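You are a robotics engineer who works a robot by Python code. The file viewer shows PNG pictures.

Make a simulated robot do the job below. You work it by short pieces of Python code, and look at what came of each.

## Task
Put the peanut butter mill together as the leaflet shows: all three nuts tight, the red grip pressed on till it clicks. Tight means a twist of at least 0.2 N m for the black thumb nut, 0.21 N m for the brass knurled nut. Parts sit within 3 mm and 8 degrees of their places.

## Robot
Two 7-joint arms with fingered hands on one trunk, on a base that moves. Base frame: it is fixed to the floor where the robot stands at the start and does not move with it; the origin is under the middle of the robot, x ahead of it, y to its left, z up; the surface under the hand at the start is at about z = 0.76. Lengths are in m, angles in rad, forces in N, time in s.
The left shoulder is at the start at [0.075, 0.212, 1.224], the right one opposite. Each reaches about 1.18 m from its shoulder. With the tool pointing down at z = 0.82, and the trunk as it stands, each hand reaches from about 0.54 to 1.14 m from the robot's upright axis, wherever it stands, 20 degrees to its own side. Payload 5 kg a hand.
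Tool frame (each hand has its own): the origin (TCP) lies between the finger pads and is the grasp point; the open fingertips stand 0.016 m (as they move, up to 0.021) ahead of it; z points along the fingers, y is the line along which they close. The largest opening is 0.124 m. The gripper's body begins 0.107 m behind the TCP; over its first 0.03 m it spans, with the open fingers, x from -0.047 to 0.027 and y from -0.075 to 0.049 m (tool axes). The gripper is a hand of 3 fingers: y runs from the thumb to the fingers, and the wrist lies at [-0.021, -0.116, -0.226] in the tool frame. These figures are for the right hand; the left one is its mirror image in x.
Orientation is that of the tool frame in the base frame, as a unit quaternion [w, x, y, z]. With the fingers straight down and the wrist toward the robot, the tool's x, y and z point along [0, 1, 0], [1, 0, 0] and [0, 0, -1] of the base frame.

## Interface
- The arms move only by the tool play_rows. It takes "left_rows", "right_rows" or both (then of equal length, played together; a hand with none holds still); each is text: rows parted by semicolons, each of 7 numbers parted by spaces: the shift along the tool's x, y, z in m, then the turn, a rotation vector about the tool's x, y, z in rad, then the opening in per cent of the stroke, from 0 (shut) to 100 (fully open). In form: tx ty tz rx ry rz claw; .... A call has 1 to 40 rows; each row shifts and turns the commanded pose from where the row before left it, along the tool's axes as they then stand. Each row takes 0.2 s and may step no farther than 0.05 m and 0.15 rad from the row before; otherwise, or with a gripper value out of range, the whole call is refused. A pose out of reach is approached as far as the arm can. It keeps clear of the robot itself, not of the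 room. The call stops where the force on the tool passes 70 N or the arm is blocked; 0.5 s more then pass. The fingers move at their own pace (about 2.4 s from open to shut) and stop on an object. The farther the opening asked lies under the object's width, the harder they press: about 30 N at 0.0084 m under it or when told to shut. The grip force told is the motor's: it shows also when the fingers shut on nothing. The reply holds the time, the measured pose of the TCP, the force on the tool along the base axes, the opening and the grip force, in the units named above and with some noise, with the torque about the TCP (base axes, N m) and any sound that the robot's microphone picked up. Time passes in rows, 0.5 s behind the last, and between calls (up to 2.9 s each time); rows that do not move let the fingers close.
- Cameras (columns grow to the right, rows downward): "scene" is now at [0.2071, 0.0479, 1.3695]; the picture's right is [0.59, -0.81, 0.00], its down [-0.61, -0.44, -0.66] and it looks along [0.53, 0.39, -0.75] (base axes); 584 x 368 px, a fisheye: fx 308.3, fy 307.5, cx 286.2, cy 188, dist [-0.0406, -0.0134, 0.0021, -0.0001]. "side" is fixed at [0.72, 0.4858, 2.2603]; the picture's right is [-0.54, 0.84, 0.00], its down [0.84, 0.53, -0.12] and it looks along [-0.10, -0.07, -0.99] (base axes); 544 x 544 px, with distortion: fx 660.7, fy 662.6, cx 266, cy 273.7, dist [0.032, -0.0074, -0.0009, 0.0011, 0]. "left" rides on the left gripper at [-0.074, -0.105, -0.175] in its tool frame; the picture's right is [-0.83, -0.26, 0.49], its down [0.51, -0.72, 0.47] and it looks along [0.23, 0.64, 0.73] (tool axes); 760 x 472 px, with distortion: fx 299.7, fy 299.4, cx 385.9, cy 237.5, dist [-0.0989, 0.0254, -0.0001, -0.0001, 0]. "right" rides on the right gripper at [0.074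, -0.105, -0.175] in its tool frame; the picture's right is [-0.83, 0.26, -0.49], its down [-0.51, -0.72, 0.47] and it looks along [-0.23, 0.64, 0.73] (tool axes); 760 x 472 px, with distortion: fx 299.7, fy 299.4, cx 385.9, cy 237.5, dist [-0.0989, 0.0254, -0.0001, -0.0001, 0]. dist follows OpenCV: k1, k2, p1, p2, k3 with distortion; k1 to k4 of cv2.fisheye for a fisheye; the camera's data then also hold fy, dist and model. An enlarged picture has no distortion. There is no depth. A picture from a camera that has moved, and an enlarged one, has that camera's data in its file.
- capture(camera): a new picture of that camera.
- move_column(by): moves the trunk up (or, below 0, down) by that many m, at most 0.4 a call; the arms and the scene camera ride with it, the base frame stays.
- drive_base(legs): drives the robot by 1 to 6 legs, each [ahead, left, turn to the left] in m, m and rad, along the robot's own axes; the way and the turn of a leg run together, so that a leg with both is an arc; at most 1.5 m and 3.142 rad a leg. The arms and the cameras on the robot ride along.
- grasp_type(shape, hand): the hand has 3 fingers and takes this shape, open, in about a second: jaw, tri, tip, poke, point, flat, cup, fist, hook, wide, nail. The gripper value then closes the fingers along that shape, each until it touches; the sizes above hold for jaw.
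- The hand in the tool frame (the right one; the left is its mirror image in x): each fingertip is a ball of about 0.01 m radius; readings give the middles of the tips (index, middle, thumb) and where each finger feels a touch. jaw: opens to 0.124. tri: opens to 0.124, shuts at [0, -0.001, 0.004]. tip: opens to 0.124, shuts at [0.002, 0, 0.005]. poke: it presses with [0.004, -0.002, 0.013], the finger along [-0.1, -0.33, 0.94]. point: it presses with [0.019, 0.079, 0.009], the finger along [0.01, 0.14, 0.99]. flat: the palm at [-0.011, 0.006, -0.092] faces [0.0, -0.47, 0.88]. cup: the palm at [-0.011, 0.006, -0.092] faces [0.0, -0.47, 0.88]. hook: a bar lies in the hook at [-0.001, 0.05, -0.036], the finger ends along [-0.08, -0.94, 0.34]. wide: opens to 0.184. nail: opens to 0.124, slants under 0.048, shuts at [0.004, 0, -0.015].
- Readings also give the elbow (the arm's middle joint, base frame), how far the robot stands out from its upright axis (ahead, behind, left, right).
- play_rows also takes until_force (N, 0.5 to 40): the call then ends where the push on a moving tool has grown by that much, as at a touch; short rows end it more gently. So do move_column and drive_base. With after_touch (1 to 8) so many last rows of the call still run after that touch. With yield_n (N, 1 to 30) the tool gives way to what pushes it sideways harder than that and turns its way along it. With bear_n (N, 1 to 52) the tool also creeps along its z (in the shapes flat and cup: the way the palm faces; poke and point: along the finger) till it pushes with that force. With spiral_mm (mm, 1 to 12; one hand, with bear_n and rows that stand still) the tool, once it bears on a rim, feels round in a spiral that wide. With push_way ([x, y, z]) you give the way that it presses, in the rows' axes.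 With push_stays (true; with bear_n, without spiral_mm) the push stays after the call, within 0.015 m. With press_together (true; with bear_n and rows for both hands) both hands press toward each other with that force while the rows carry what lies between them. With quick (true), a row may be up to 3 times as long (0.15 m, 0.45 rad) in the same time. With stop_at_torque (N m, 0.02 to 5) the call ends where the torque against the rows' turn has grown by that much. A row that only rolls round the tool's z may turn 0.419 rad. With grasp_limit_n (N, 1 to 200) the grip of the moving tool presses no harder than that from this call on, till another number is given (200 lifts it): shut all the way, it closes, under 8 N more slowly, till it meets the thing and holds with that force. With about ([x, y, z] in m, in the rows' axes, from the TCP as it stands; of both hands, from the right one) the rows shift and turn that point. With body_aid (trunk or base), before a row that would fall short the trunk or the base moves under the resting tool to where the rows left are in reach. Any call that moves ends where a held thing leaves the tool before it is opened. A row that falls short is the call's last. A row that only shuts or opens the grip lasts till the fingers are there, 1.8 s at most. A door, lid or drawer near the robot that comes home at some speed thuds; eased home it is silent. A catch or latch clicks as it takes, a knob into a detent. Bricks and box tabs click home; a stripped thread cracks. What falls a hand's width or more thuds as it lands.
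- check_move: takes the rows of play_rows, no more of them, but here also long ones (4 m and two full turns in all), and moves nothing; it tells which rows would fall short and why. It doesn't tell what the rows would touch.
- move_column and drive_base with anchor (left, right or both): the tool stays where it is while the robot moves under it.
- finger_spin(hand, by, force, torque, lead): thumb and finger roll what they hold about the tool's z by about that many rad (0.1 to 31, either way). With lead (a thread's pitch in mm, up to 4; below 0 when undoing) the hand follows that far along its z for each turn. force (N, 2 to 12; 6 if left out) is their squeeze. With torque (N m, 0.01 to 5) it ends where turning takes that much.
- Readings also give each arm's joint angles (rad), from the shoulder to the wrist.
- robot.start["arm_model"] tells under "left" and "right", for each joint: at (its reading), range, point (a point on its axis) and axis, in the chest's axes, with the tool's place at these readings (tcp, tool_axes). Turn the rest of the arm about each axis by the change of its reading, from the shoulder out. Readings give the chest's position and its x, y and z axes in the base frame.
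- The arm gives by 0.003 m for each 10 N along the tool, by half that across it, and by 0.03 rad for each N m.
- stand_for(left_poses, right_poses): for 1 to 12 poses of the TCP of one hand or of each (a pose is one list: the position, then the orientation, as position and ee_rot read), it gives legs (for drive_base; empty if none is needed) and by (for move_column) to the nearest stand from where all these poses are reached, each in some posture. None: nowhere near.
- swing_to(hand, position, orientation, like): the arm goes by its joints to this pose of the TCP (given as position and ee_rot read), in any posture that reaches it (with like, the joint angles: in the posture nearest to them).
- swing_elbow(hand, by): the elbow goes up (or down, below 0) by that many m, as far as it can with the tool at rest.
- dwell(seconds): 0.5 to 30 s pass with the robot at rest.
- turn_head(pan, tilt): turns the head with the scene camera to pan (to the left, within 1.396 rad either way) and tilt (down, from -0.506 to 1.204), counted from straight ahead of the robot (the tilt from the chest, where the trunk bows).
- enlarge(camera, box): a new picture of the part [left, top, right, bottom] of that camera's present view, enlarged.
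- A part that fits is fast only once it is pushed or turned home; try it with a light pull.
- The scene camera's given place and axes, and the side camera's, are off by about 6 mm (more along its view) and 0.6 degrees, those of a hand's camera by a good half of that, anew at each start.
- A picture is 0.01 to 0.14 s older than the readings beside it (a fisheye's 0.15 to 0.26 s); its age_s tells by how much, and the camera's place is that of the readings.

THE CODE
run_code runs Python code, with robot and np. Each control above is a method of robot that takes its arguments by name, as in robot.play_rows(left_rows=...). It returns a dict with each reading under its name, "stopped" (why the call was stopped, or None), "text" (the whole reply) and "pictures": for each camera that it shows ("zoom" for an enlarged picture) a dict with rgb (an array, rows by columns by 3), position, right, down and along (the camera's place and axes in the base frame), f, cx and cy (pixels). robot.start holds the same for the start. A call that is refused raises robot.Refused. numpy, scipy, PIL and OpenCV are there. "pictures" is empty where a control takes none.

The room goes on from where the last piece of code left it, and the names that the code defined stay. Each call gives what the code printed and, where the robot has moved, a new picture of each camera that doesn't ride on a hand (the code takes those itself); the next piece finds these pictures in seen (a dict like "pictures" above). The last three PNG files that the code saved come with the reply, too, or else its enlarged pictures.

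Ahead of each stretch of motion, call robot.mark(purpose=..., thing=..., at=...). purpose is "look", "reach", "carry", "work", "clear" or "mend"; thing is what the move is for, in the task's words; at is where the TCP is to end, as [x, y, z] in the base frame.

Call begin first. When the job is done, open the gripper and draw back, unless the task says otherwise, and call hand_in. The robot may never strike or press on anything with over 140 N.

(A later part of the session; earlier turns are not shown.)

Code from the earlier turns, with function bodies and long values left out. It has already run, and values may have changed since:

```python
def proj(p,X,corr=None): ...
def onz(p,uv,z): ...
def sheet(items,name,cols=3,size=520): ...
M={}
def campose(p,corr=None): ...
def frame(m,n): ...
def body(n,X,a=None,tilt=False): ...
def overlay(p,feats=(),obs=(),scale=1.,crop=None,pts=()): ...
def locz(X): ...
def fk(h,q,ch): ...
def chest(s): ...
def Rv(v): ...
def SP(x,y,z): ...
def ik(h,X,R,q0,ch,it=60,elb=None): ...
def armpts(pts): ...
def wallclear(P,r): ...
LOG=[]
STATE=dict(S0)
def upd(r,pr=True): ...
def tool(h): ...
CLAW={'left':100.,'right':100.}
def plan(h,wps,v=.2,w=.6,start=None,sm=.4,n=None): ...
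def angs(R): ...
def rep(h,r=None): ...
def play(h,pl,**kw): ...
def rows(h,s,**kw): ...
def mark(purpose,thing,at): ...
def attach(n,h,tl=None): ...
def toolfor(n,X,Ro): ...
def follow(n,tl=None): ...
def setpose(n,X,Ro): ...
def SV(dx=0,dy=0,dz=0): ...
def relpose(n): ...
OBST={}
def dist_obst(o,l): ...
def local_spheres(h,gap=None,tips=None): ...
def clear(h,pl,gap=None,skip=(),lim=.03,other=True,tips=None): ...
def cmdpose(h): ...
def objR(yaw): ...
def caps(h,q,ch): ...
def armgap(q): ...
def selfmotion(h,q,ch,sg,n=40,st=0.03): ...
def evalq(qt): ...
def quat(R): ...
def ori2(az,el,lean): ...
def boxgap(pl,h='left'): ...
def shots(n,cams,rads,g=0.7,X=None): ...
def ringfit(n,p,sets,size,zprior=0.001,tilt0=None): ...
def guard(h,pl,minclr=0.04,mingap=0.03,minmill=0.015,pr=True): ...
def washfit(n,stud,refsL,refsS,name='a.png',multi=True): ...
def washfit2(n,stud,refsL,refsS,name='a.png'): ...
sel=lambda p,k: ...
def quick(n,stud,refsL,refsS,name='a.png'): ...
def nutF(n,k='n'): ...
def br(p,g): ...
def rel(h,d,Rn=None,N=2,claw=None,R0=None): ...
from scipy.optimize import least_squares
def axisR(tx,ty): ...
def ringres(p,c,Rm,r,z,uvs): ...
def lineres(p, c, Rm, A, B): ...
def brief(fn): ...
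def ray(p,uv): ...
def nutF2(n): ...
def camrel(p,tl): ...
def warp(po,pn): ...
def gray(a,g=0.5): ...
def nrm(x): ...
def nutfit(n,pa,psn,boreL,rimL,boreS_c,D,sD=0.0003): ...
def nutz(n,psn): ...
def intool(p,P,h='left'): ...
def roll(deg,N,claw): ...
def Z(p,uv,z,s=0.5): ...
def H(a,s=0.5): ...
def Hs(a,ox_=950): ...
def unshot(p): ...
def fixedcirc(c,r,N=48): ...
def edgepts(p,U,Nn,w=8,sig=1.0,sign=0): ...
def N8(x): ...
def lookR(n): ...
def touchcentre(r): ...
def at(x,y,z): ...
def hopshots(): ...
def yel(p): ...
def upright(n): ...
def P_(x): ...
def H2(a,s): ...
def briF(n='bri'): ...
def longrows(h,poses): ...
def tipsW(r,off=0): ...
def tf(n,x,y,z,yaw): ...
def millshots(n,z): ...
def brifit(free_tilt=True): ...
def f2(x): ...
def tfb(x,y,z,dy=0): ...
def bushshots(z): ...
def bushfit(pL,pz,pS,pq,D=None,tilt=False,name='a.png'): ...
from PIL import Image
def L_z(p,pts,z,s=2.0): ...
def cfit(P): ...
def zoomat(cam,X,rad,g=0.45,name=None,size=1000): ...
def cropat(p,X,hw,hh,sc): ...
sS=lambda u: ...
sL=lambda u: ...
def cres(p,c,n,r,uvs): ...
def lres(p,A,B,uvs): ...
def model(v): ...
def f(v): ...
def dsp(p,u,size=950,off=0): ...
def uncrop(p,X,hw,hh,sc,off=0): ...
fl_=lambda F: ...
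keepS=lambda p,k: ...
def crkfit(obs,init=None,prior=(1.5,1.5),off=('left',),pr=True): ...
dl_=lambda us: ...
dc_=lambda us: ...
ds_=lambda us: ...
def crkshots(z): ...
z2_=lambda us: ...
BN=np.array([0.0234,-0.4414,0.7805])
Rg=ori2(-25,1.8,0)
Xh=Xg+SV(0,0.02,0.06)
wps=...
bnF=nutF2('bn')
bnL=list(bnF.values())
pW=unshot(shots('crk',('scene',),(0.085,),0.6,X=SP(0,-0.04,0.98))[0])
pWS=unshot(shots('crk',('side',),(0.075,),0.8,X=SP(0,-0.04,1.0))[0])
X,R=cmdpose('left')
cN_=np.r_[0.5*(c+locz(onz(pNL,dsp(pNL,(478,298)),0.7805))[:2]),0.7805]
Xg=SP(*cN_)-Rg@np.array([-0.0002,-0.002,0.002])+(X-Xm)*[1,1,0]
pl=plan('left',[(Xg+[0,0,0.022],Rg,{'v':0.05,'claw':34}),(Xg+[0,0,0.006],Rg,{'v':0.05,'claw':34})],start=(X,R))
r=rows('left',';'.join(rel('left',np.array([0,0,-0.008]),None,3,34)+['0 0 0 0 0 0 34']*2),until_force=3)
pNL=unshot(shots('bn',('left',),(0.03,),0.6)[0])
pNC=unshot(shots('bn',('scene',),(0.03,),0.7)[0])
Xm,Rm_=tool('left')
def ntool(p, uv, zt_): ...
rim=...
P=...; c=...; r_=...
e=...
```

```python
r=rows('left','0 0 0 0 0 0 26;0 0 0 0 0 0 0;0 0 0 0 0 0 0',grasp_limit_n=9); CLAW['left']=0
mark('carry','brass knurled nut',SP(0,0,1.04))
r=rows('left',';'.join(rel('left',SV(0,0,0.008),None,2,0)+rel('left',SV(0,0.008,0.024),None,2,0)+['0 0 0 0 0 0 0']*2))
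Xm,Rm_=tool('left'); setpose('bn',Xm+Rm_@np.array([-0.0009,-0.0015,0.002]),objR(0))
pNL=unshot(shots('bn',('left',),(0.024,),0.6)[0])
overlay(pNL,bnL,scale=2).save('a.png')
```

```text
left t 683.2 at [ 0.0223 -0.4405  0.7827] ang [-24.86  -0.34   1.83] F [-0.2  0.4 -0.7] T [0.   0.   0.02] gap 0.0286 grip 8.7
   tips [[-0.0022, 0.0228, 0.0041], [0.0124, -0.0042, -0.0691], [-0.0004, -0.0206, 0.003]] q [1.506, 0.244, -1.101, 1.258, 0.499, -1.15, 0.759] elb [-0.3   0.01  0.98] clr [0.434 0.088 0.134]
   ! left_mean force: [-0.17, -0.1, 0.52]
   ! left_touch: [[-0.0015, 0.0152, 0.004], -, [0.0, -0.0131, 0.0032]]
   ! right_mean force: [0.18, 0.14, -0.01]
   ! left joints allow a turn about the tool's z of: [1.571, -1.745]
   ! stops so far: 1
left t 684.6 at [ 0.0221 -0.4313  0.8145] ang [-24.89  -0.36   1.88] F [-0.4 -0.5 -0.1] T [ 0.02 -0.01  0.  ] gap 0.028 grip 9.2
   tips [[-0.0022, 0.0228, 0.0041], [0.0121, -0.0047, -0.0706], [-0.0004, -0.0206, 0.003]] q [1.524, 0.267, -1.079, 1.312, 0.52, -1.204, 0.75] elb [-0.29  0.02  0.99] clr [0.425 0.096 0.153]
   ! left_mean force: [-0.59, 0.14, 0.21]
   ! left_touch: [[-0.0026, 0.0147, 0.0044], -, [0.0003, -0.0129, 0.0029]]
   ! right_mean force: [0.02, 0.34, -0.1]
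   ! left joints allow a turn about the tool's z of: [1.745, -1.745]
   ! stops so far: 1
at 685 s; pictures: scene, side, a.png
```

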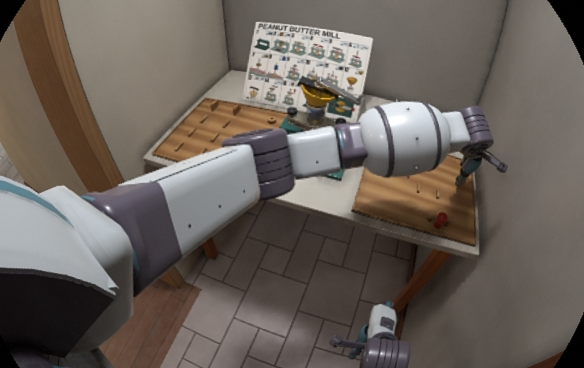

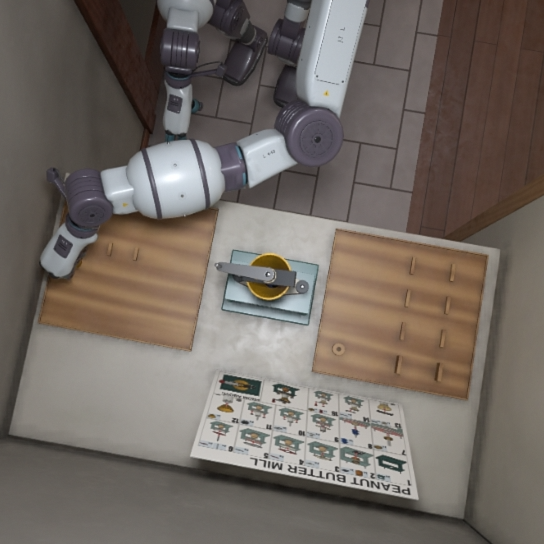

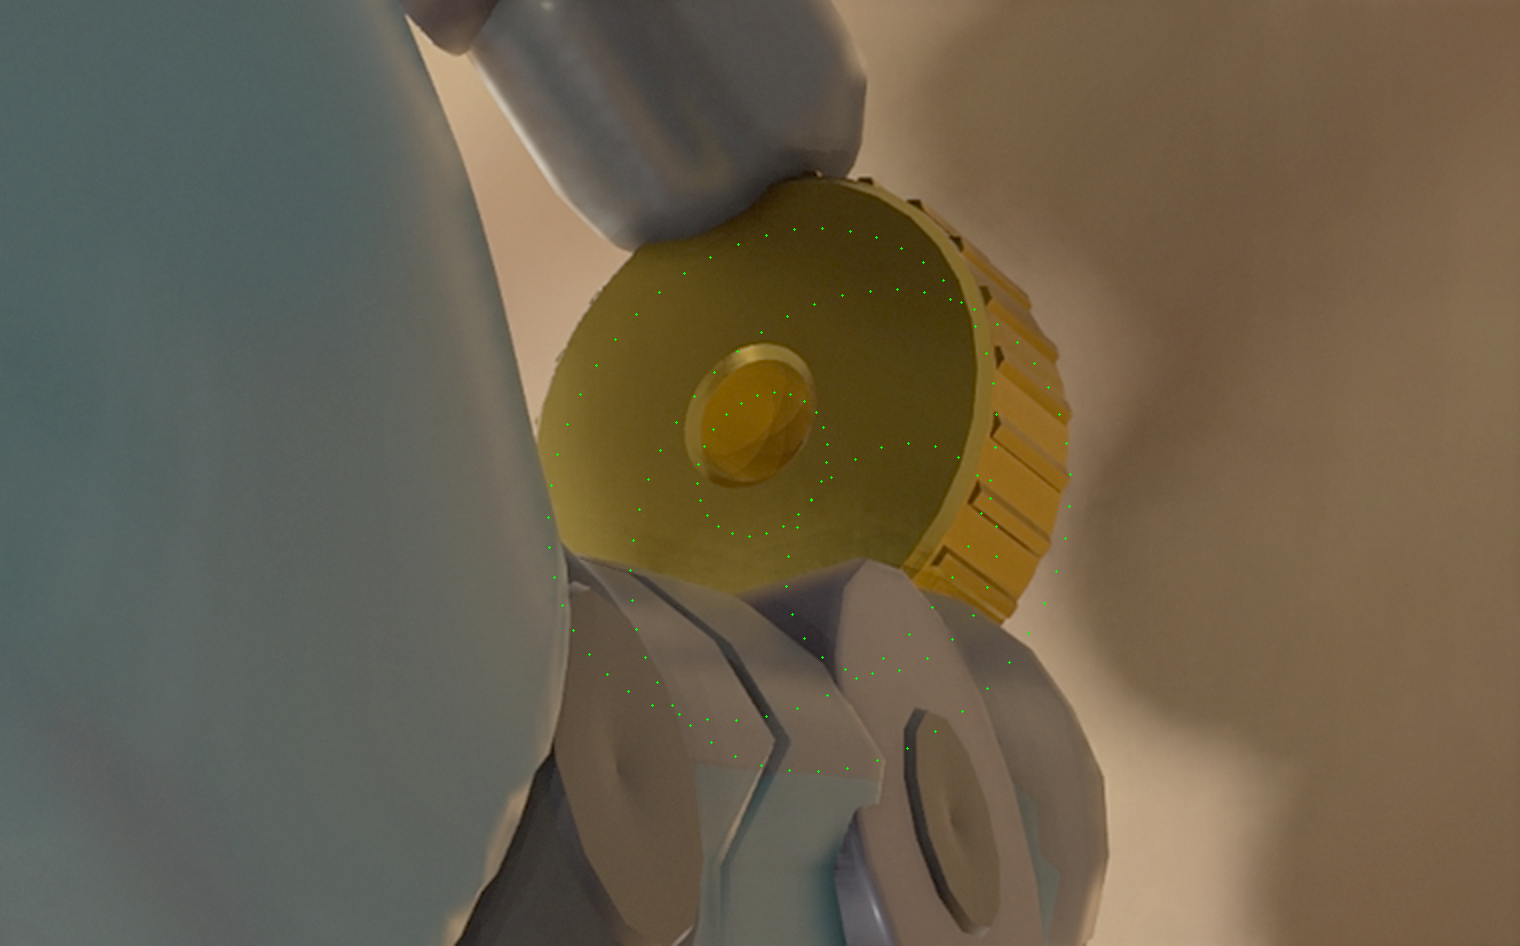

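```python
rimI_=z2_([(830,181),(880,195),(925,228),(960,285),(977,360),(972,440),(945,510),(905,565)])   # inner edge of the top chamfer
rimO_=z2_([(636,252),(590,303),(555,370),(540,430)])
bore_=z2_([(765,343),(800,355),(817,395),(805,440),(775,473),(738,488),(702,474),(685,430),(695,385),(725,355)])
def bnfit(p,rimI_,bore_,extra=None,zprior=(0.002,0.0007)):
    Xm,Rm_=tool('left'); R0_,X0_=frame(M,'bn'); k=p['f']/0.21*1e-3
    def pose(v): return axisR(v[3],v[4]),X0_+v[:3]*1e-3
    def f(v):
        n=SV(np.tan(np.radians(v[3])),np.tan(np.radians(v[4])),1); n/=np.linalg.norm(n); c=X0_+v[:3]*1e-3
        o=[cres(p,c,n,v[5]*1e-3,rimI_)/k/0.1,cres(p,c,n,v[6]*1e-3,bore_)/k/0.1,[(intool(p,c)[2]-zprior[0])/zprior[1]],[(v[5]-13.0)/0.5]]
        if extra: o.append(extra(c,n))
        return np.concatenate(o)
    s=least_squares(f,[0,0,0,0.5,0.5,13,3.9],diff_step=1e-3,x_scale=1); v=s.x
    n=SV(np.tan(np.radians(v[3])),np.tan(np.radians(v[4])),1); n/=np.linalg.norm(n); c=X0_+v[:3]*1e-3
    ax=np.cross([0,0,1.],n); setpose('bn',c,Rv(ax)@objR(0)); print(v.round(2),(s.fun*0.1).round(2)); relpose('bn'); print('in tool',intool(p,c))
    return s
def cres(p,c,n,r,uvs):
    a=np.cross(n,[0.3,1.,0]); a/=np.linalg.norm(a); b=np.cross(n,a)
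    th=np.linspace(0,2*np.pi,1440,endpoint=False); U=proj(p,c+r*(np.outer(np.cos(th),a)+np.outer(np.sin(th),b))); out=[]
    for u in uvs:
        i=np.linalg.norm(U-u,axis=1).argmin(); t=U[(i+1)%1440]-U[i-1]; t/=np.linalg.norm(t); out.append((u-U[i])@[-t[1],t[0]])
    return np.array(out)
def lsq(f,x0,h=0.02):
    x0=np.array(x0,float)
    J=lambda x:np.array([(f(x+h*e)-f(x-h*e))/(2*h) for e in np.eye(len(x))]).T
    return least_squares(f,x0,jac=J)
def bnfit(p,rimI_,bore_,extra=None,zprior=(0.002,0.0007)):
    R0_,X0_=frame(M,'bn'); k=p['f']/0.21*1e-3; Xm,Rm_=tool('left')
    def cn(v):
        n=SV(np.tan(np.radians(v[3])),np.tan(np.radians(v[4])),1); return X0_+v[:3]*1e-3,n/np.linalg.norm(n)
    def f(v):
        c,n=cn(v)
        o=[cres(p,c,n,v[5]*1e-3,rimI_)/k/0.1,cres(p,c,n,v[6]*1e-3,bore_)/k/0.1,[((Rm_.T@(c-Xm))[2]-zprior[0])/zprior[1]],[(v[5]-13.0)/0.5]]
        if extra: o.append(extra(c,n))
        return np.concatenate(o)
    s=lsq(f,[0,0,0,0,0,13,3.9]); c,n=cn(s.x)
    setpose('bn',c,Rv(np.cross([0,0,1.],n))@objR(0)); print(s.x.round(2),(s.fun*0.1).round(2)); relpose('bn'); print('in tool',Rm_.T@(c-Xm))
    return s
s=bnfit(pNL,rimI_,bore_)
overlay(pNL,bnL,scale=1.5).save('a.png')
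```

```text
[ 2.95 -0.29  0.15 -1.72  0.02 13.34  3.96] [-0.05  0.06  0.05 -0.07 -0.08  0.08  0.08 -0.04 -0.04  0.07  0.03 -0.07 -0.08  0.07  0.03 -0.05  0.05 -0.03 -0.01  0.07]
bn at [ 0.0231 -0.4329  0.8126] yaw 0.00 top leans (x,y) deg [-1.72  0.02]
in tool [-0.0011  0.0015  0.0019]
at 685 s; pictures: a.png
```

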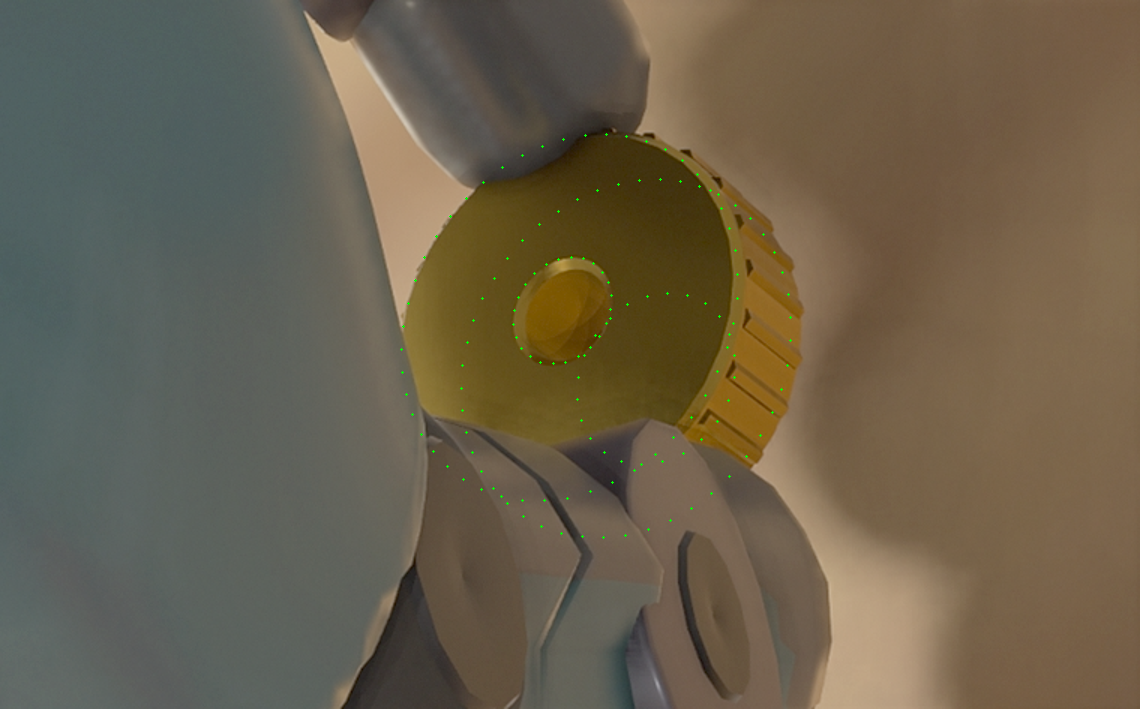

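```python
attach('bn','left')
dW=lambda us:[dsp(pW,(u[0],u[1]-950)) for u in us]; dWS=lambda us:[dsp(pWS,(u[0]-950,u[1]-950)) for u in us]
pW['sig']=0.5; pWS['sig']=0.1
setpose('crk',SP(0,-0.006,1.0145),Rv(SV(np.radians(17),0,0))@objR(-93)); relpose('crk')
obs=[(pWS,'pin',dWS([(1024,1321)])),(pWS,'hex',dWS([(1634,1410),(1669,1407),(1686,1440),(1669,1474),(1634,1472),(1618,1440)])),(pWS,'near',dWS([(1120,1296),(1400,1330),(1640,1359)])),(pWS,'far',dWS([(1080,1397),(1350,1459),(1600,1514)])),
(pW,'pin',dW([(808,1433)])),(pW,'hex',dW([(309,1268)])),(pW,'near',dW([(300,1313),(500,1413),(720,1523)])),(pW,'far',dW([(380,1265),(560,1374),(730,1477)])),(pW,'nearb',dW([(330,1369),(540,1476),(720,1567)]))]
s=crkfit(obs)
Rb,Xb=frame(M,'crk'); print('pinch point',locz(Xb+Rb@[0.092,0,-0.004]))
print('shaft tip',locz(onz(pWS,dWS([(1664,1438)])[0],1.0216)))
brief(ori2); brief(selfmotion); brief(caps); brief(wallclear); brief(armpts); brief(armgap); brief(evalq)
print(locz(np.array(STATE['chest position'])))
```

```text
crk at [-0.     -0.006   1.0145] yaw -93.00 top leans (x,y) deg [  0.   -16.75]
[-0.05 -0.02 -1.53  1.    1.72  1.41 -0.02  0.01 -0.45  0.29] res [-0.2 -0.4  0.1  0.2 -0.1 -0.1 -0.   0.6 -0.  -0.2  0.2  0.2 -0.5  0.4  1.   0.3 -0.6 -0.7  0.2  1.   0.3 -0.1 -0.5 -0.   0.  -0.2  0.1  0.   0.   0. ]
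crk at [-0.0001 -0.006   1.013 ] yaw -91.75 top leans (x,y) deg [ -1.06 -18.35]
pinch point [-0.0025 -0.0918  0.9797]
shaft tip [ 0.0001 -0.0041  1.0216]
ori2 (az, el, lean) . np radians + NULL|self az, el BUILD_LIST . UNPACK_SEQ a, e SV + NULL np cos + NULL|self e . np cos + NULL|self a . * np cos + NULL|self e . np sin + NULL|self a . * np sin + NULL|self e . . y SV + NULL np sin + NULL|self a . UNARY_NEGA np cos + NULL|self a . 0 . x np cross + NULL|self x, y . z np c_ x, y z BUILD_TUPL BINARY_SUB R0 Rv + NULL y np radians + NULL|self lean . * . R0 @ Ra Rv + NULL y UNARY_NEGA np radians + NULL|self lean . * . R0 @ Rb Ra None None BUILD_SLIC 2 BUILD_TUPL BINARY_SUB x @ lean * 0 bool(<=) to L1 Ra RETURN_VAL Rb RETURN_VAL
selfmotion (h, q, ch, sg, n=40, st=0.03) . fk + NULL h, q ch . UNPACK_SEQ x0, R0 POP_TOP _, q copy + NULL|self . q None prev BUILD_LIST out range + NULL n . GET_ITER EXTENDED_A to L6 i jac + NULL h, q ch . J np linalg svd + NULL|self J . 2 BINARY_SUB -1 BINARY_SUB nv prev to L2 nv np sign + NULL|self nv 2 BINARY_SUB . * sg * nv to L3 nv, prev @ 0 bool(<) to L3 nv UNARY_NEGA nv nv prev, q st, nv * + q range + NULL 3 . GET_ITER to L5 _ fk + NULL h, q ch . UNPACK_SEQ x, R pts _a np r_ x0, x - cv2 Rodrigues + NULL|self R0, R T @ . 0 BINARY_SUB ravel + NULL|self . BUILD_TUPL BINARY_SUB e q np linalg pinv + NULL|self jac + NULL h, q ch . . e @ + q to L4 END_FOR POP_TOP out append + NULL|self q copy + NULL|self . fk + NULL h, q ch . 2 BINARY_SUB BUILD_TUPL . POP_TOP EXTENDED_A to L1 END_FOR POP_TOP out RETURN_VAL
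caps (h, q, ch) . fk + NULL h, q ch . UNPACK_SEQ x, R pts, _ h 'right' bool(==) to L1 1 to L2 -1 sx x, R np array + NULL|self 0.074 sx * -0.105 -0.175 BUILD_LIST . @ + cam pts 1 BINARY_SUB pts 3 BINARY_SUB 0.07 BUILD_TUPL pts 3 BINARY_SUB pts 5 BINARY_SUB 0.075 BUILD_TUPL pts 5 BINARY_SUB x, R np array + NULL|self BUILD_LIST (0, 0, -0.08) LIST_EXTEN . @ + 0.055 BUILD_TUPL x, R np array + NULL|self BUILD_LIST (0, -0.07, -0.01) LIST_EXTEN . @ + x, R np array + NULL|self BUILD_LIST (0, 0.075, -0.01) LIST_EXTEN . @ + 0.03 BUILD_TUPL pts 5 BINARY_SUB cam 0.025 BUILD_TUPL BUILD_LIST x, R pts BUILD_TUPL RETURN_VAL
wallclear (P, r) . locz + NULL P . l, l T UNPACK_SEQ x, y z np where + NULL|self x -0.32 > 0.512 y - np where + NULL|self y 0.512 < np hypot + NULL|self x 0.32 + 0.512 y - . -0.32 x - . . dl np hypot + NULL|self np maximum + NULL|self 0 -0.18 x - . np maximum + NULL|self 0 z 0.77 - . . dt np array + NULL|self dl, r - min + NULL|self . y 0.518 + r - min + NULL|self . dt, r - min + NULL|self . BUILD_LIST . RETURN_VAL
armpts (pts) . BUILD_LIST P BUILD_LIST r pts 2 BINARY_SUB pts 3 BINARY_SUB 0.06 BUILD_LIST 5 * BUILD_TUPL pts 3 BINARY_SUB pts 4 BINARY_SUB 0.06 BUILD_LIST 3 * BUILD_TUPL pts 4 BINARY_SUB pts 5 BINARY_SUB BUILD_LIST (0.06, 0.076, 0.076, 0.07, 0.05, 0.055, 0.06) LIST_EXTEN BUILD_TUPL BUILD_TUPL GET_ITER to L4 UNPACK_SEQ a_, b_ rs zip + NULL np linspace + NULL|self 0 1 len + NULL rs . . rs . GET_ITER to L3 UNPACK_SEQ t, rr P append + NULL|self a_, b_ a_ - t * + . POP_TOP r append + NULL|self rr . POP_TOP to L2 END_FOR POP_TOP to L1 END_FOR POP_TOP np array + NULL|self P . np array + NULL|self r . BUILD_TUPL RETURN_VAL
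armgap (q) . caps + NULL 'right' q ch . 0 BINARY_SUB c min + NULL <code object <genexpr> at 0x7efdaf379a70, file "code142", line 11> MAKE_FUNCT c 1 None BINARY_SLI GET_ITER . . RETURN_VAL
evalq (qt) qt . fk + NULL 'right' qt ch . UNPACK_SEQ x, R pts, _ np linspace + NULL|self 0 1 6 . GET_ITER s SWAP BUILD_LIST SWAP GET_ITER to L2 s wallclear + NULL armpts + NULL fk + NULL 'right' qR0 qt qR0 - s * + ch . 2 BINARY_SUB . CALL_FUNCT 1 BINARY_SUB LIST_APPEN to L1 END_FOR POP_TOP path s print + NULL np round + NULL|self qt 2 . 'tcp' locz + NULL x . round + NULL|self 3 . 'ang' np round + NULL|self angs + NULL R . . 'elb' locz + NULL pts 3 BINARY_SUB . round + NULL|self 2 . 'wr' locz + NULL pts 5 BINARY_SUB . round + NULL|self 2 . 'wall' np round + NULL|self path 2 . 'gap %.3f' min + NULL qt BUILD_TUPL <code object <genexpr> at 0x7efdaf3e1460, file "code162", line 7> MAKE_FUNCT closure QL GET_ITER . . % . POP_TOP None SWAP POP_TOP SWAP s RERAISE
[-0.7877 -0.1599  1.2304]
at 685 s; pictures: none, as the robot has not moved
```

```python
ch=chest(STATE); qR0=np.array(STATE['right_joint angles']); qL0=np.array(STATE['left_joint angles'])
rngR=np.array([j['range'] for j in robot.start['arm_model']['right']['joints']]) if isinstance(robot.start['arm_model']['right'],dict) and 'joints' in robot.start['arm_model']['right'] else None
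print(type(robot.start['arm_model']['right']), list(robot.start['arm_model']['right'])[:5] if rngR is None else rngR)
print(locz(fk('right',qR0,ch)[2]))
```

```text
<class 'dict'> ['at', 'range', 'point', 'axis', 'slides']
[[-0.8045 -0.288   1.2208]
 [-0.8266 -0.3687  1.2208]
 [-0.8709 -0.3642  1.0843]
 [-0.9404 -0.3489  0.7552]
 [-0.7962 -0.3309  0.7451]
 [-0.5024 -0.2995  0.7986]
 [-0.4701 -0.3024  0.7542]]
at 685 s; pictures: none, as the robot has not moved
```

```python
rngR=np.array(robot.start['arm_model']['right']['range']); print(rngR.T)
def postures(X,R,h='right',N=60,seed=0):
    rs=np.random.RandomState(seed); rg=np.array(robot.start['arm_model'][h]['range']); out=[]
    for i in range(N):
        q0=rg[:,0]+(rg[:,1]-rg[:,0])*(0.15+0.7*rs.rand(7))
        q,e,m_,pts=ik(h,X,R,q0,ch,it=60)
        if e<1e-3:
            mg=np.minimum(q-rg[:,0],rg[:,1]-q)
            out.append((q,mg.min(),wallclear(*armpts(pts)),locz(pts[3])))
    return out
for lean in (-85,-65,-45):
    Rr_=ori2(0,0,lean); X_=SP(0,-0.092,1.0075)-Rr_@np.array([0.001,0,0.004])
    o=postures(X_,Rr_); o.sort(key=lambda a:-a[3][1])
    print('lean',lean,len(o))
    for q,m_,wc,el in o[::max(1,len(o)//14)]: print('  ',q.round(2),'mg %.2f'%m_,wc.round(3),el.round(2))
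```

```text
[[-1.1519 -0.4014 -2.5656  0.0349 -2.8623 -2.0071 -3.002 ]
 [ 2.9671  2.5656  2.5656  2.5133  2.8623  2.0071  3.002 ]]
lean -85 60
   [ 1.7  -0.99  1.49  1.42  0.08 -1.61 -0.31] mg -0.59 [0.542 0.135 0.175] [-0.46 -0.07  1.12]
   [ 2.08 -0.95  2.06  1.42  2.97  1.6   2.61] mg -0.55 [0.554 0.135 0.175] [-0.44 -0.09  1.21]
   [ 2.29 -0.84  2.44  1.42  2.76  1.55  2.43] mg -0.44 [0.586 0.135 0.175] [-0.41 -0.13  1.27]
   [ 2.47 -0.54  2.98  1.42  2.4  -4.92  2.12] mg -2.92 [0.695 0.131 0.175] [-0.38 -0.24  1.35]
   [ 1.05 -0.28 -0.16  1.42 -2.09  1.08 -2.64] mg 0.12 [0.746 0.109 0.114] [-0.53 -0.31  0.85]
   [ 1.08 -0.15 -0.32  1.42  1.17 -0.95  0.57] mg 0.25 [0.775 0.089 0.112] [-0.53 -0.36  0.85]
   [ 1.17  0.03 -0.57  1.42 -1.79  0.74 -2.48] mg 0.43 [0.775 0.008 0.116] [-0.52 -0.45  0.86]
   [ 1.2   0.08 -0.65  1.42  1.41 -0.67  0.68] mg 0.49 [ 0.775 -0.016  0.119] [-0.51 -0.47  0.88]
   [ 1.25  0.14 -0.74  1.42 -1.66  0.59 -2.44] mg 0.54 [ 0.775 -0.043  0.124] [-0.5  -0.5   0.89]
   [ 1.33  0.21 -0.89  1.42 -1.54  0.48 -2.44] mg 0.57 [ 0.775 -0.079  0.133] [-0.49 -0.54  0.92]
   [ 1.41  0.27 -1.03  1.42  1.74 -0.37  0.68] mg 0.67 [ 0.775 -0.106  0.144] [-0.48 -0.56  0.95]
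   [ 1.63  0.35 -1.37  1.42  2.42 -0.16  0.24] mg 0.44 [ 0.775 -0.147  0.172] [-0.46 -0.61  1.03]
   [-1.17  2.81  1.25  1.42  1.27  0.3   1.75] mg -0.25 [ 0.775 -0.15   0.175] [-0.41 -0.61  1.16]
   [ 1.92  0.34 -1.82  1.42 -1.98 -0.25 -1.33] mg 0.74 [ 0.775 -0.154  0.175] [-0.42 -0.61  1.14]
   [-1.37  2.78  1.55  1.42  0.46  0.14  2.36] mg -0.22 [ 0.775 -0.158  0.175] [-0.44 -0.62  1.09]
lean -65 60
   [ 1.8  -1.05  1.47  1.49 -0.22 -1.53 -0.41] mg -0.65 [0.526 0.149 0.254] [-0.47 -0.05  1.15]
   [ 2.1  -1.03  1.91  1.49  2.76  1.48  2.57] mg -0.63 [0.53  0.149 0.254] [-0.46 -0.06  1.22]
   [ 1.22 -0.82  0.5   1.49  0.22 -1.53  0.03] mg -0.41 [0.587 0.149 0.203] [-0.5  -0.11  0.99]
   [ 1.12 -0.62  0.2   1.49  0.44 -1.46  0.24] mg -0.22 [0.652 0.149 0.175] [-0.51 -0.18  0.92]
   [ 1.11 -0.33 -0.14  1.49  0.7  -1.29  0.51] mg 0.07 [0.73  0.114 0.154] [-0.51 -0.29  0.87]
   [ 1.15 -0.19 -0.3   1.49 -2.32  1.18 -2.51] mg 0.21 [0.761 0.093 0.15 ] [-0.5  -0.35  0.87]
   [ 1.2  -0.06 -0.47  1.49  0.93 -1.06  0.74] mg 0.34 [0.761 0.043 0.152] [-0.49 -0.41  0.88]
   [ 1.3   0.09 -0.67  1.49  1.06 -0.9   0.86] mg 0.49 [ 0.761 -0.026  0.162] [-0.48 -0.48  0.91]
   [ 1.32  0.12 -0.73  1.49 -2.06  0.86  4.03] mg -1.03 [ 0.761 -0.041  0.166] [-0.48 -0.5   0.92]
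   [ 1.43  0.22 -0.91  1.49  1.18 -0.72  0.98] mg 0.62 [ 0.761 -0.088  0.184] [-0.47 -0.55  0.96]
   [ 1.48  0.25 -0.99  1.49  1.21 -0.67  1.01] mg 0.65 [ 0.761 -0.104  0.192] [-0.46 -0.56  0.97]
   [ 2.12  0.32 -1.94  1.49  0.97  0.    1.98] mg 0.63 [ 0.761 -0.148  0.254] [-0.41 -0.61  1.23]
   [ 2.12  0.32 -1.94  1.49  3.64 -0.   -0.7 ] mg -0.78 [ 0.761 -0.148  0.254] [-0.41 -0.61  1.23]
   [ 2.12  0.32 -1.93  1.49  2.31 -0.    0.64] mg 0.55 [ 0.761 -0.149  0.254] [-0.41 -0.61  1.23]
   [ 2.08  0.34 -1.87  1.49  4.71  0.05 -1.81] mg -1.85 [ 0.761 -0.154  0.254] [-0.41 -0.61  1.21]
lean -45 60
   [ 1.93 -1.12  1.52  1.51 -0.54 -1.39 -0.51] mg -0.72 [0.508 0.188 0.324] [-0.49 -0.03  1.19]
   [ 1.6  -1.08  1.05  1.51  2.75  1.47  2.78] mg -0.67 [0.517 0.188 0.303] [-0.49 -0.04  1.12]
   [ 1.38 -0.97  0.67  1.51  2.9   1.52 -3.34] mg -0.57 [0.54  0.187 0.273] [-0.5  -0.06  1.06]
   [ 1.21 -0.77  0.28  1.51  0.   -1.55  0.05] mg -0.37 [0.598 0.168 0.229] [-0.49 -0.12  0.98]
   [ 1.17 -0.5  -0.06  1.51  0.28 -1.51  0.34] mg -0.10 [0.673 0.134 0.193] [-0.49 -0.22  0.92]
   [ 1.2  -0.33 -0.23  1.51  0.44 -1.45  0.5 ] mg 0.07 [0.714 0.112 0.183] [-0.48 -0.29  0.9 ]
   [ 1.25 -0.18 -0.41  1.51  0.6  -1.36  0.66] mg 0.22 [0.722 0.088 0.181] [-0.47 -0.36  0.9 ]
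   [ 1.31 -0.07 -0.54  1.51  0.7  -1.28  0.77] mg 0.33 [0.722 0.043 0.185] [-0.46 -0.42  0.92]
   [ 1.41  0.06 -0.73  1.51  0.83 -1.15  0.9 ] mg 0.46 [ 0.722 -0.02   0.2  ] [-0.45 -0.48  0.95]
   [ 2.49  0.1  -2.34  1.51  2.92  0.03  0.27] mg -0.06 [ 0.722 -0.05   0.324] [-0.4  -0.51  1.39]
   [-0.66  3.03  0.81  1.51  0.31 -0.03  2.87] mg -0.47 [ 0.722 -0.055  0.324] [-0.4  -0.51  1.39]
   [ 1.51  0.15 -0.9   1.51  4.07  1.04 -2.13] mg -1.21 [ 0.722 -0.064  0.22 ] [-0.44 -0.52  0.98]
   [ 1.56  0.19 -0.98  1.51  4.11  0.99 -2.09] mg -1.25 [ 0.722 -0.082  0.23 ] [-0.43 -0.54  1.  ]
   [ 1.6   0.22 -1.05  1.51  1.01 -0.94  1.09] mg 0.62 [ 0.722 -0.096  0.241] [-0.43 -0.55  1.02]
   [ 1.83  0.3  -1.38  1.51 -1.99  0.72 -1.89] mg 0.70 [ 0.722 -0.136  0.292] [-0.42 -0.59  1.12]
at 685 s; pictures: none, as the robot has not moved
```

```python
def ik_j2(X,R,j2,q0):
    q,e,m_,pts=ik('right',X,R,np.array(q0,float),ch,it=80)
    best=None
    for sg in (1,-1):
        for qq,pp in [(q,None)]+selfmotion('right',q,ch,sg,n=60,st=0.02):
            if best is None or abs(qq[1]-j2)<abs(best[1]-j2): best=qq
    return best
def jpath(qa,qb,N=24,gap=0.124):
    res={}; wc=[]; tr=[]
    for s in np.linspace(0,1,N+1):
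        q=qa+(qb-qa)*s; x,R_,pts,_=fk('right',q,ch)
        L=local_spheres('right',gap,None); A,ra=armpts(pts)
        P=np.vstack([x+L[:,:3]@R_.T,A]); rr=np.r_[L[:,3],ra]; l=locz(P)
        for k,o in OBST.items():
            d=(dist_obst(o,l)-rr).min()
            if d<res.get(k,(9,))[0]: res[k]=(round(d,3),round(s,2))
        tr.append(locz(x))
    return {k:v for k,v in res.items() if v[0]<0.12},np.array(tr)
brief(dist_obst)
OBST.pop('bnut',None)
OBST['crkOn']=('b',np.array([-0.014,-0.113,0.968]),np.array([0.014,0.012,1.02]))
RR0=ori2(-1.5,0,-85); cR_=np.array([0.001,0,0.004])
Xpin=SP(-0.0025,-0.0918,0.9797)-RR0@cR_
Xpre=Xpin-RR0[:,2]*0.06
q1=ik_j2(Xpre,RR0,-0.2,[1.08,-0.15,-0.32,1.42,1.17,-0.95,0.57]); print(q1.round(2),locz(fk('right',q1,ch)[2]).round(2))
res,tr=jpath(qR0,q1); print(res); print(tr[::3].round(3))
```

```text
dist_obst (o, l) . o 0 BINARY_SUB 'b' bool(==) to L1 np linalg norm + NULL|self np maximum + NULL|self 0 np maximum + NULL|self o 1 BINARY_SUB l - l, o 2 BINARY_SUB - . . 1 ('axis',) CALL_KW RETURN_VAL o 0 BINARY_SUB 'c' bool(==) to L2 np hypot + NULL|self np maximum + NULL|self 0 np linalg norm + NULL|self l None None BUILD_SLIC None 2 BUILD_SLIC BUILD_TUPL BINARY_SUB o 1 BINARY_SUB - 1 ('axis',) CALL_KW o 2 BINARY_SUB - . np maximum + NULL|self 0 np maximum + NULL|self o 3 BINARY_SUB l None None BUILD_SLIC 2 BUILD_TUPL BINARY_SUB - l None None BUILD_SLIC 2 BUILD_TUPL BINARY_SUB o 4 BINARY_SUB - . . . RETURN_VAL o 0 BINARY_SUB 'leaf' bool(==) to L3 np array + NULL|self 0.203 0.765 BUILD_LIST . a np array + NULL|self 0.351 1.027 BUILD_LIST . b, l None None BUILD_SLIC 0 2 BUILD_LIST BUILD_TUPL BINARY_SUB a - v np clip + NULL|self v, b a - @ b, a - b, a - @ / 0 1 . t np hypot + NULL|self np linalg norm + N
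[ 1.03 -0.2  -0.13  1.44  1.13 -1.08  0.47] [[-0.8  -0.29  1.22]
 [-0.83 -0.37  1.22]
 [-0.75 -0.36  1.1 ]
 [-0.54 -0.34  0.84]
 [-0.4  -0.35  0.86]
 [-0.13 -0.38  0.98]
 [-0.09 -0.34  0.98]]
{'deck': (np.float64(0.064), np.float64(0.83)), 'legR': (np.float64(0.064), np.float64(0.83)), 'base': (np.float64(0.072), np.float64(0.71)), 'studR': (np.float64(0.088), np.float64(0.88)), 'wallR': (np.float64(0.079), np.float64(1.0)), 'table': (np.float64(-0.023), np.float64(0.46)), 'stack': (np.float64(0.073), np.float64(0.88)), 'red': (np.float64(0.031), np.float64(0.62)), 'nutBon': (np.float64(0.077), np.float64(0.88)), 'hopOn': (np.float64(0.11), np.float64(1.0)), 'hopOn2': (np.float64(0.118), np.float64(0.96)), 'briOn': (np.float64(0.101), np.float64(1.0)), 'crkOn': (np.float64(0.05), np.float64(0.96))}
[[-0.386 -0.283  0.573]
 [-0.328 -0.264  0.584]
 [-0.271 -0.244  0.608]
 [-0.215 -0.225  0.644]
 [-0.161 -0.206  0.692]
 [-0.112 -0.189  0.752]
 [-0.068 -0.174  0.821]
 [-0.032 -0.163  0.9  ]
 [-0.004 -0.156  0.984]]
at 685 s; pictures: none, as the robot has not moved
```

```python
def minclr(qa,qb,N=12):
    res,tr=jpath(qa,qb,N); res={k:v for k,v in res.items() if k not in ('crkOn',)}
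    return min([v[0] for v in res.values()]+[0.12]),np.linalg.norm(np.diff(tr,axis=0),axis=1).sum(),res
cands=[]
for j1 in (0.3,0.45,0.6):
  for j4 in (2.1,2.25,2.38):
    for s5 in (0.6,0.9):
        qw=qR0+(q1-qR0)*s5; qw[0]=j1; qw[3]=j4; qw[1]=-0.1; qw[2]=-0.2
        a=minclr(qR0,qw); b=minclr(qw,q1)
        cands.append((min(a[0],b[0]),a[1]+b[1],qw,a[2],b[2]))
for c in sorted(cands,key=lambda c:(-min(c[0],0.06),c[1]))[:6]:
    x,R_,pts,_=fk('right',c[2],ch); print(round(c[0],3),round(c[1],2),c[2].round(2),locz(x).round(2),{k:v[0] for k,v in c[3].items()},{k:v[0] for k,v in c[4].items() if v[0]<0.08})
```

```text
0.058 0.8 [ 0.3  -0.1  -0.2   2.38  1.   -1.09  0.46] [-0.35 -0.16  0.98] {'wallR': np.float64(0.093), 'table': np.float64(0.058)} {'wallR': np.float64(0.078), 'nutBon': np.float64(0.079)}
0.053 0.73 [ 0.3  -0.1  -0.2   2.25  1.   -1.09  0.46] [-0.32 -0.15  0.92] {'wallR': np.float64(0.094), 'table': np.float64(0.053)} {'deck': np.float64(0.076), 'wallR': np.float64(0.078), 'stack': np.float64(0.076), 'nutBon': np.float64(0.07)}
0.048 0.69 [ 0.3  -0.1  -0.2   2.38  0.6  -1.1   0.42] [-0.31 -0.21  0.91] {'wallR': np.float64(0.093), 'table': np.float64(0.048)} {'wallR': np.float64(0.078)}
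0.044 0.67 [ 0.3  -0.1  -0.2   2.1   1.   -1.09  0.46] [-0.31 -0.14  0.84] {'wallR': np.float64(0.094), 'table': np.float64(0.044)} {'deck': np.float64(0.058), 'legR': np.float64(0.064), 'studR': np.float64(0.076), 'wallR': np.float64(0.079), 'table': np.float64(0.045), 'stack': np.float64(0.067), 'red': np.float64(0.065), 'nutBon': np.float64(0.065)}
0.038 0.64 [ 0.3  -0.1  -0.2   2.25  0.6  -1.1   0.42] [-0.29 -0.2   0.84] {'wallR': np.float64(0.094), 'table': np.float64(0.038)} {'deck': np.float64(0.077), 'legR': np.float64(0.078), 'wallR': np.float64(0.078), 'table': np.float64(0.055), 'nutBon': np.float64(0.076)}
0.035 0.84 [ 0.45 -0.1  -0.2   2.38  1.   -1.09  0.46] [-0.32 -0.17  1.05] {'wallR': np.float64(0.084), 'table': np.float64(0.035)} {'wallR': np.float64(0.075)}
at 685 s; pictures: none, as the robot has not moved
```

```python
qw=np.array([0.22,-0.08,-0.22,2.33,0.75,-1.1,0.43]); print(minclr(qR0,qw),minclr(qw,q1),sep='\n')
Xt,Rt=toolfor('bn',SP(0,0,1.062),objR(5)); print(locz(Xt),angs(Rt))
X,R=cmdpose('left')
wps=[(SP(0.02,-0.37,0.91),None,{'v':0.2}),(SP(0.01,-0.2,1.06),Rt,{'v':0.22}),(Xt+SV(0,-0.03,0.008),Rt,{'v':0.2}),(Xt,Rt,{'v':0.1})]
pl=plan('left',wps,start=(X,R)); guard('left',pl); clear('left',pl,gap=0.028)
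r=play('left',pl); follow('bn'); relpose('bn')
```

```text
(np.float64(0.072), np.float64(0.33123092656728625), {'wallR': (np.float64(0.094), np.float64(0.0)), 'table': (np.float64(0.072), np.float64(0.67))})
(np.float64(0.071), np.float64(0.37277610275358397), {'deck': (np.float64(0.071), np.float64(0.67)), 'legR': (np.float64(0.076), np.float64(0.75)), 'base': (np.float64(0.113), np.float64(0.5)), 'studR': (np.float64(0.084), np.float64(0.75)), 'wallR': (np.float64(0.078), np.float64(0.92)), 'table': (np.float64(0.079), np.float64(0.25)), 'stack': (np.float64(0.077), np.float64(0.75)), 'red': (np.float64(0.082), np.float64(0.75)), 'nutBon': (np.float64(0.073), np.float64(0.75)), 'hopOn': (np.float64(0.105), np.float64(0.92)), 'hopOn2': (np.float64(0.112), np.float64(0.83)), 'briOn': (np.float64(0.096), np.float64(0.92))})
[-0.001   0.0015  1.0639] [-19.8756   0.3395   0.3075]
guard: rows 16 clr [0.103 0.101 0.16 ] armgap 0.255 mill 0.116(row 3) margin 0.45(j6) err 0.0000 q [ 1.52  1.03 -0.69  1.84  1.06 -1.45  0.51]
clear: shaft 29.2 mm (row 16), crkOn 28.5 mm (row 16)
left t 688.2 at [-0.0024  0.      1.0639] ang [-20.17   0.32   0.  ] F [-0.8 -0.4 -0.5] T [ 0.    0.   -0.03] gap 0.028 grip 8.9
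   tips [[-0.0022, 0.0228, 0.0041], [0.0122, -0.0024, -0.071], [-0.0008, -0.0206, 0.0031]] q [1.527, 1.028, -0.698, 1.836, 1.068, -1.447, 0.511] elb [-0.38  0.36  1.11] clr [0.103 0.52  0.329]
   ! left_touch: [[-0.0016, 0.0157, 0.0038], -, [0.0007, -0.012, 0.0029]]
   ! left joints allow a turn about the tool's z of: [3.316, -2.618]
   ! stops so far: 1
bn at [-0.0014 -0.0015  1.0619] yaw 4.71 top leans (x,y) deg [ 0.28 -0.12]
at 688 s; pictures: scene, side
```

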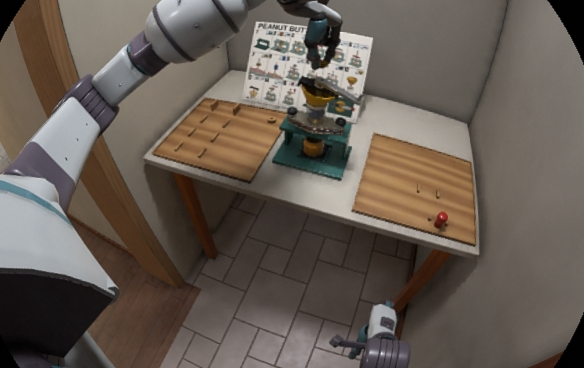

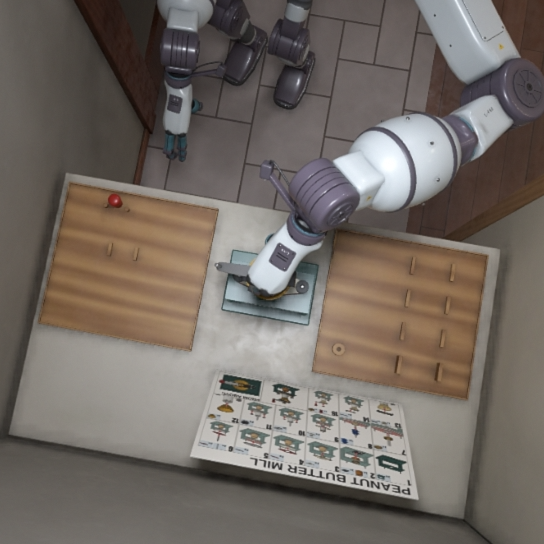

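```python
ch=chest(STATE)
mark('reach','crank',Xpin)
r=robot.grasp_type(shape='tip',hand='right'); upd(r,False); CLAW['right']=100
xw,Rw,_,_=fk('right',qw,ch); print(locz(xw),quat(Rw))
r=robot.swing_to(hand='right',position=[float(v) for v in xw],orientation=[float(v) for v in quat(Rw)],like=[float(v) for v in qw]); upd(r,False); rep('right',r)
qn=np.array(r['right_joint angles']); print(qn-qw, r['stopped']); print(minclr(qn,q1))
```

```text
[-0.3464 -0.1672  0.8711] [-0.3963810292031444, 0.5077332828351471, 0.6679606138117158, 0.37271652979922504]
right t 692.4 at [-0.3454 -0.164   0.8624] ang [-11.58 -64.73   5.12] F [ 0.1  0.4 -0.1] T [ 0.    0.   -0.02] gap 0.1161 grip 0.0
   tips [[0.0009, 0.0717, 0.0025], [-0.013, -0.0048, -0.0561], [-0.0001, -0.0728, 0.0023]] q [0.297, 0.187, -0.386, 2.323, 0.67, -0.894, 0.71] elb [-0.91 -0.43  0.75] clr [0.819 0.033 0.304]
   ! left_touch: [[-0.0019, 0.0147, 0.0042], -, [-0.0011, -0.0124, 0.0027]]
   ! the right forearm leant on something, up to 86 N
   ! hardest press of base, trunk or arm so far: 84 N
   ! stops so far: 2
   ! stopped (right hand): the arm was blocked (forearm on something outside); the commanded pose is now the measured one
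[ 0.077  0.267 -0.166 -0.007 -0.08   0.206  0.28 ] stopped (right hand): the arm was blocked (forearm on something outside); the commanded pose is now the measured one
(np.float64(0.032), np.float64(0.3880217801734885), {'deck': (np.float64(0.097), np.float64(0.67)), 'legR': (np.float64(0.098), np.float64(0.75)), 'studR': (np.float64(0.105), np.float64(0.83)), 'wallR': (np.float64(0.032), np.float64(0.0)), 'table': (np.float64(0.08), np.float64(0.25)), 'stack': (np.float64(0.099), np.float64(0.83)), 'red': (np.float64(0.075), np.float64(0.5)), 'nutBon': (np.float64(0.094), np.float64(0.83)), 'hopOn': (np.float64(0.113), np.float64(1.0)), 'briOn': (np.float64(0.105), np.float64(1.0))})
at 693 s; hardest press of base, trunk or arm so far: 84 N; pictures: scene, side
```

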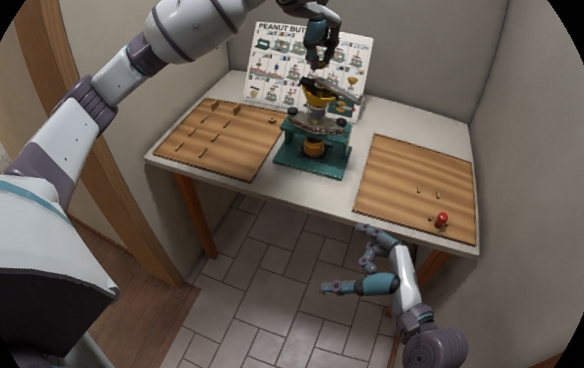

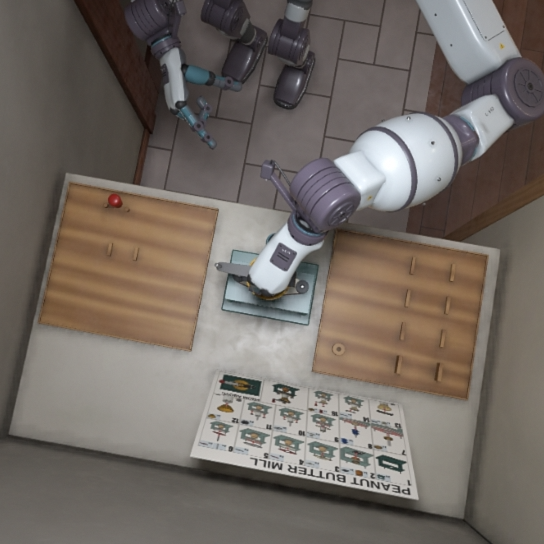

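```python
print(r['text'])
last=None
for e in LOG:
    if isinstance(e,dict) and 'right_joint angles' in e:
        q=np.array(e['right_joint angles'])
        if last is None or np.abs(q-last).max()>0.03:
            print(e['t'],q.round(2),'elb',locz(np.array(e['right_elbow'])).round(3),'tcp',locz(np.array(e['right_position'])).round(2),'chest',locz(np.array(e['chest position'])).round(3),e.get('stopped'))
            last=q
a=robot.enlarge(camera='side',box=[40,0,260,220])['pictures']['zoom']; pDoor=a
Image.fromarray(a['rgb']).resize((1088,1088),Image.BICUBIC).save('a.png')
```

```text
t: 692.4
left_position: [0.595, 0.4147, 1.0635]
left_ee_rot: [0.004, 0.689, 0.725, -0.002]
left_contact_force: [-0.1, 0.8, -1.1]
left_ft_torque: [0.0, -0.02, 0.03]
left_finger_gap: 0.028
left_grasp_force: 8.9
left_shape: tip
left_fingertips: [[-0.0022, 0.0228, 0.0041], [0.0122, -0.0024, -0.071], [-0.0008, -0.0206, 0.0031]]
left_touch: [[-0.0019, 0.0147, 0.0042], -, [-0.0011, -0.0124, 0.0027]]
left_joint angles: [1.525, 1.028, -0.7, 1.836, 1.066, -1.447, 0.513]
left_elbow: [0.1097, 0.5967, 1.1057]
right_position: [0.3427, 0.1288, 0.862]
right_ee_rot: [-0.39, 0.516, 0.668, 0.367]
right_contact_force: [-0.1, 0.4, -0.1]
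right_ft_torque: [0.0, 0.0, -0.02]
right_finger_gap: 0.1161
right_grasp_force: 0.0
right_shape: tip
right_fingertips: [[0.0009, 0.0717, 0.0025], [-0.013, -0.0048, -0.0561], [-0.0001, -0.0728, 0.0023]]
right_joint angles: [0.297, 0.187, -0.386, 2.323, 0.67, -0.894, 0.71]
right_elbow: [-0.0714, -0.3344, 0.7519]
the right forearm leant on something, up to 86 N
trunk travel left (down, up): [-0.416, 0.147]
robot x, y, heading: [-0.1233, -0.0494, 0.139]
stands out: [0.829, 0.266, 0.706, 0.365]
chest position: [-0.0665, -0.041, 1.2297]
chest axes: [[0.8704, 0.1186, -0.4779], [-0.1356, 0.9908, -0.001], [0.4734, 0.0657, 0.8784]]
head pan, tilt: [0.627, 0.853]
hardest press of base, trunk or arm so far: 84 N
stops so far: 2
stopped (right hand): the arm was blocked (forearm on something outside); the commanded pose is now the measured one
1.9 [ 0.83 -0.41 -0.39  2.23 -0.54 -2.01  0.03] elb [-0.601 -0.223  0.826] tcp [-0.25 -0.26  0.98] chest [-0.788 -0.16   1.234] None
211.9 [ 0.68  0.17 -0.61  2.26 -0.13 -1.79  0.58] elb [-0.728 -0.459  0.763] tcp [-0.3 -0.3  0.8] chest [-0.789 -0.159  1.234] stopped in row 8 (right hand): the arm was blocked (forearm on something outside); the commanded pose is now the measured one
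214.3 [ 0.18  0.05 -0.39  2.05 -0.2  -1.13  0.35] elb [-0.938 -0.348  0.759] tcp [-0.39 -0.28  0.57] chest [-0.789 -0.159  1.234] None
692.4 [ 0.3   0.19 -0.39  2.32  0.67 -0.89  0.71] elb [-0.907 -0.427  0.752] tcp [-0.35 -0.16  0.86] chest [-0.788 -0.159  1.23 ] stopped (right hand): the arm was blocked (forearm on something outside); the commanded pose is now the measured one
at 695 s; hardest press of base, trunk or arm so far: 84 N; pictures: a.png
```

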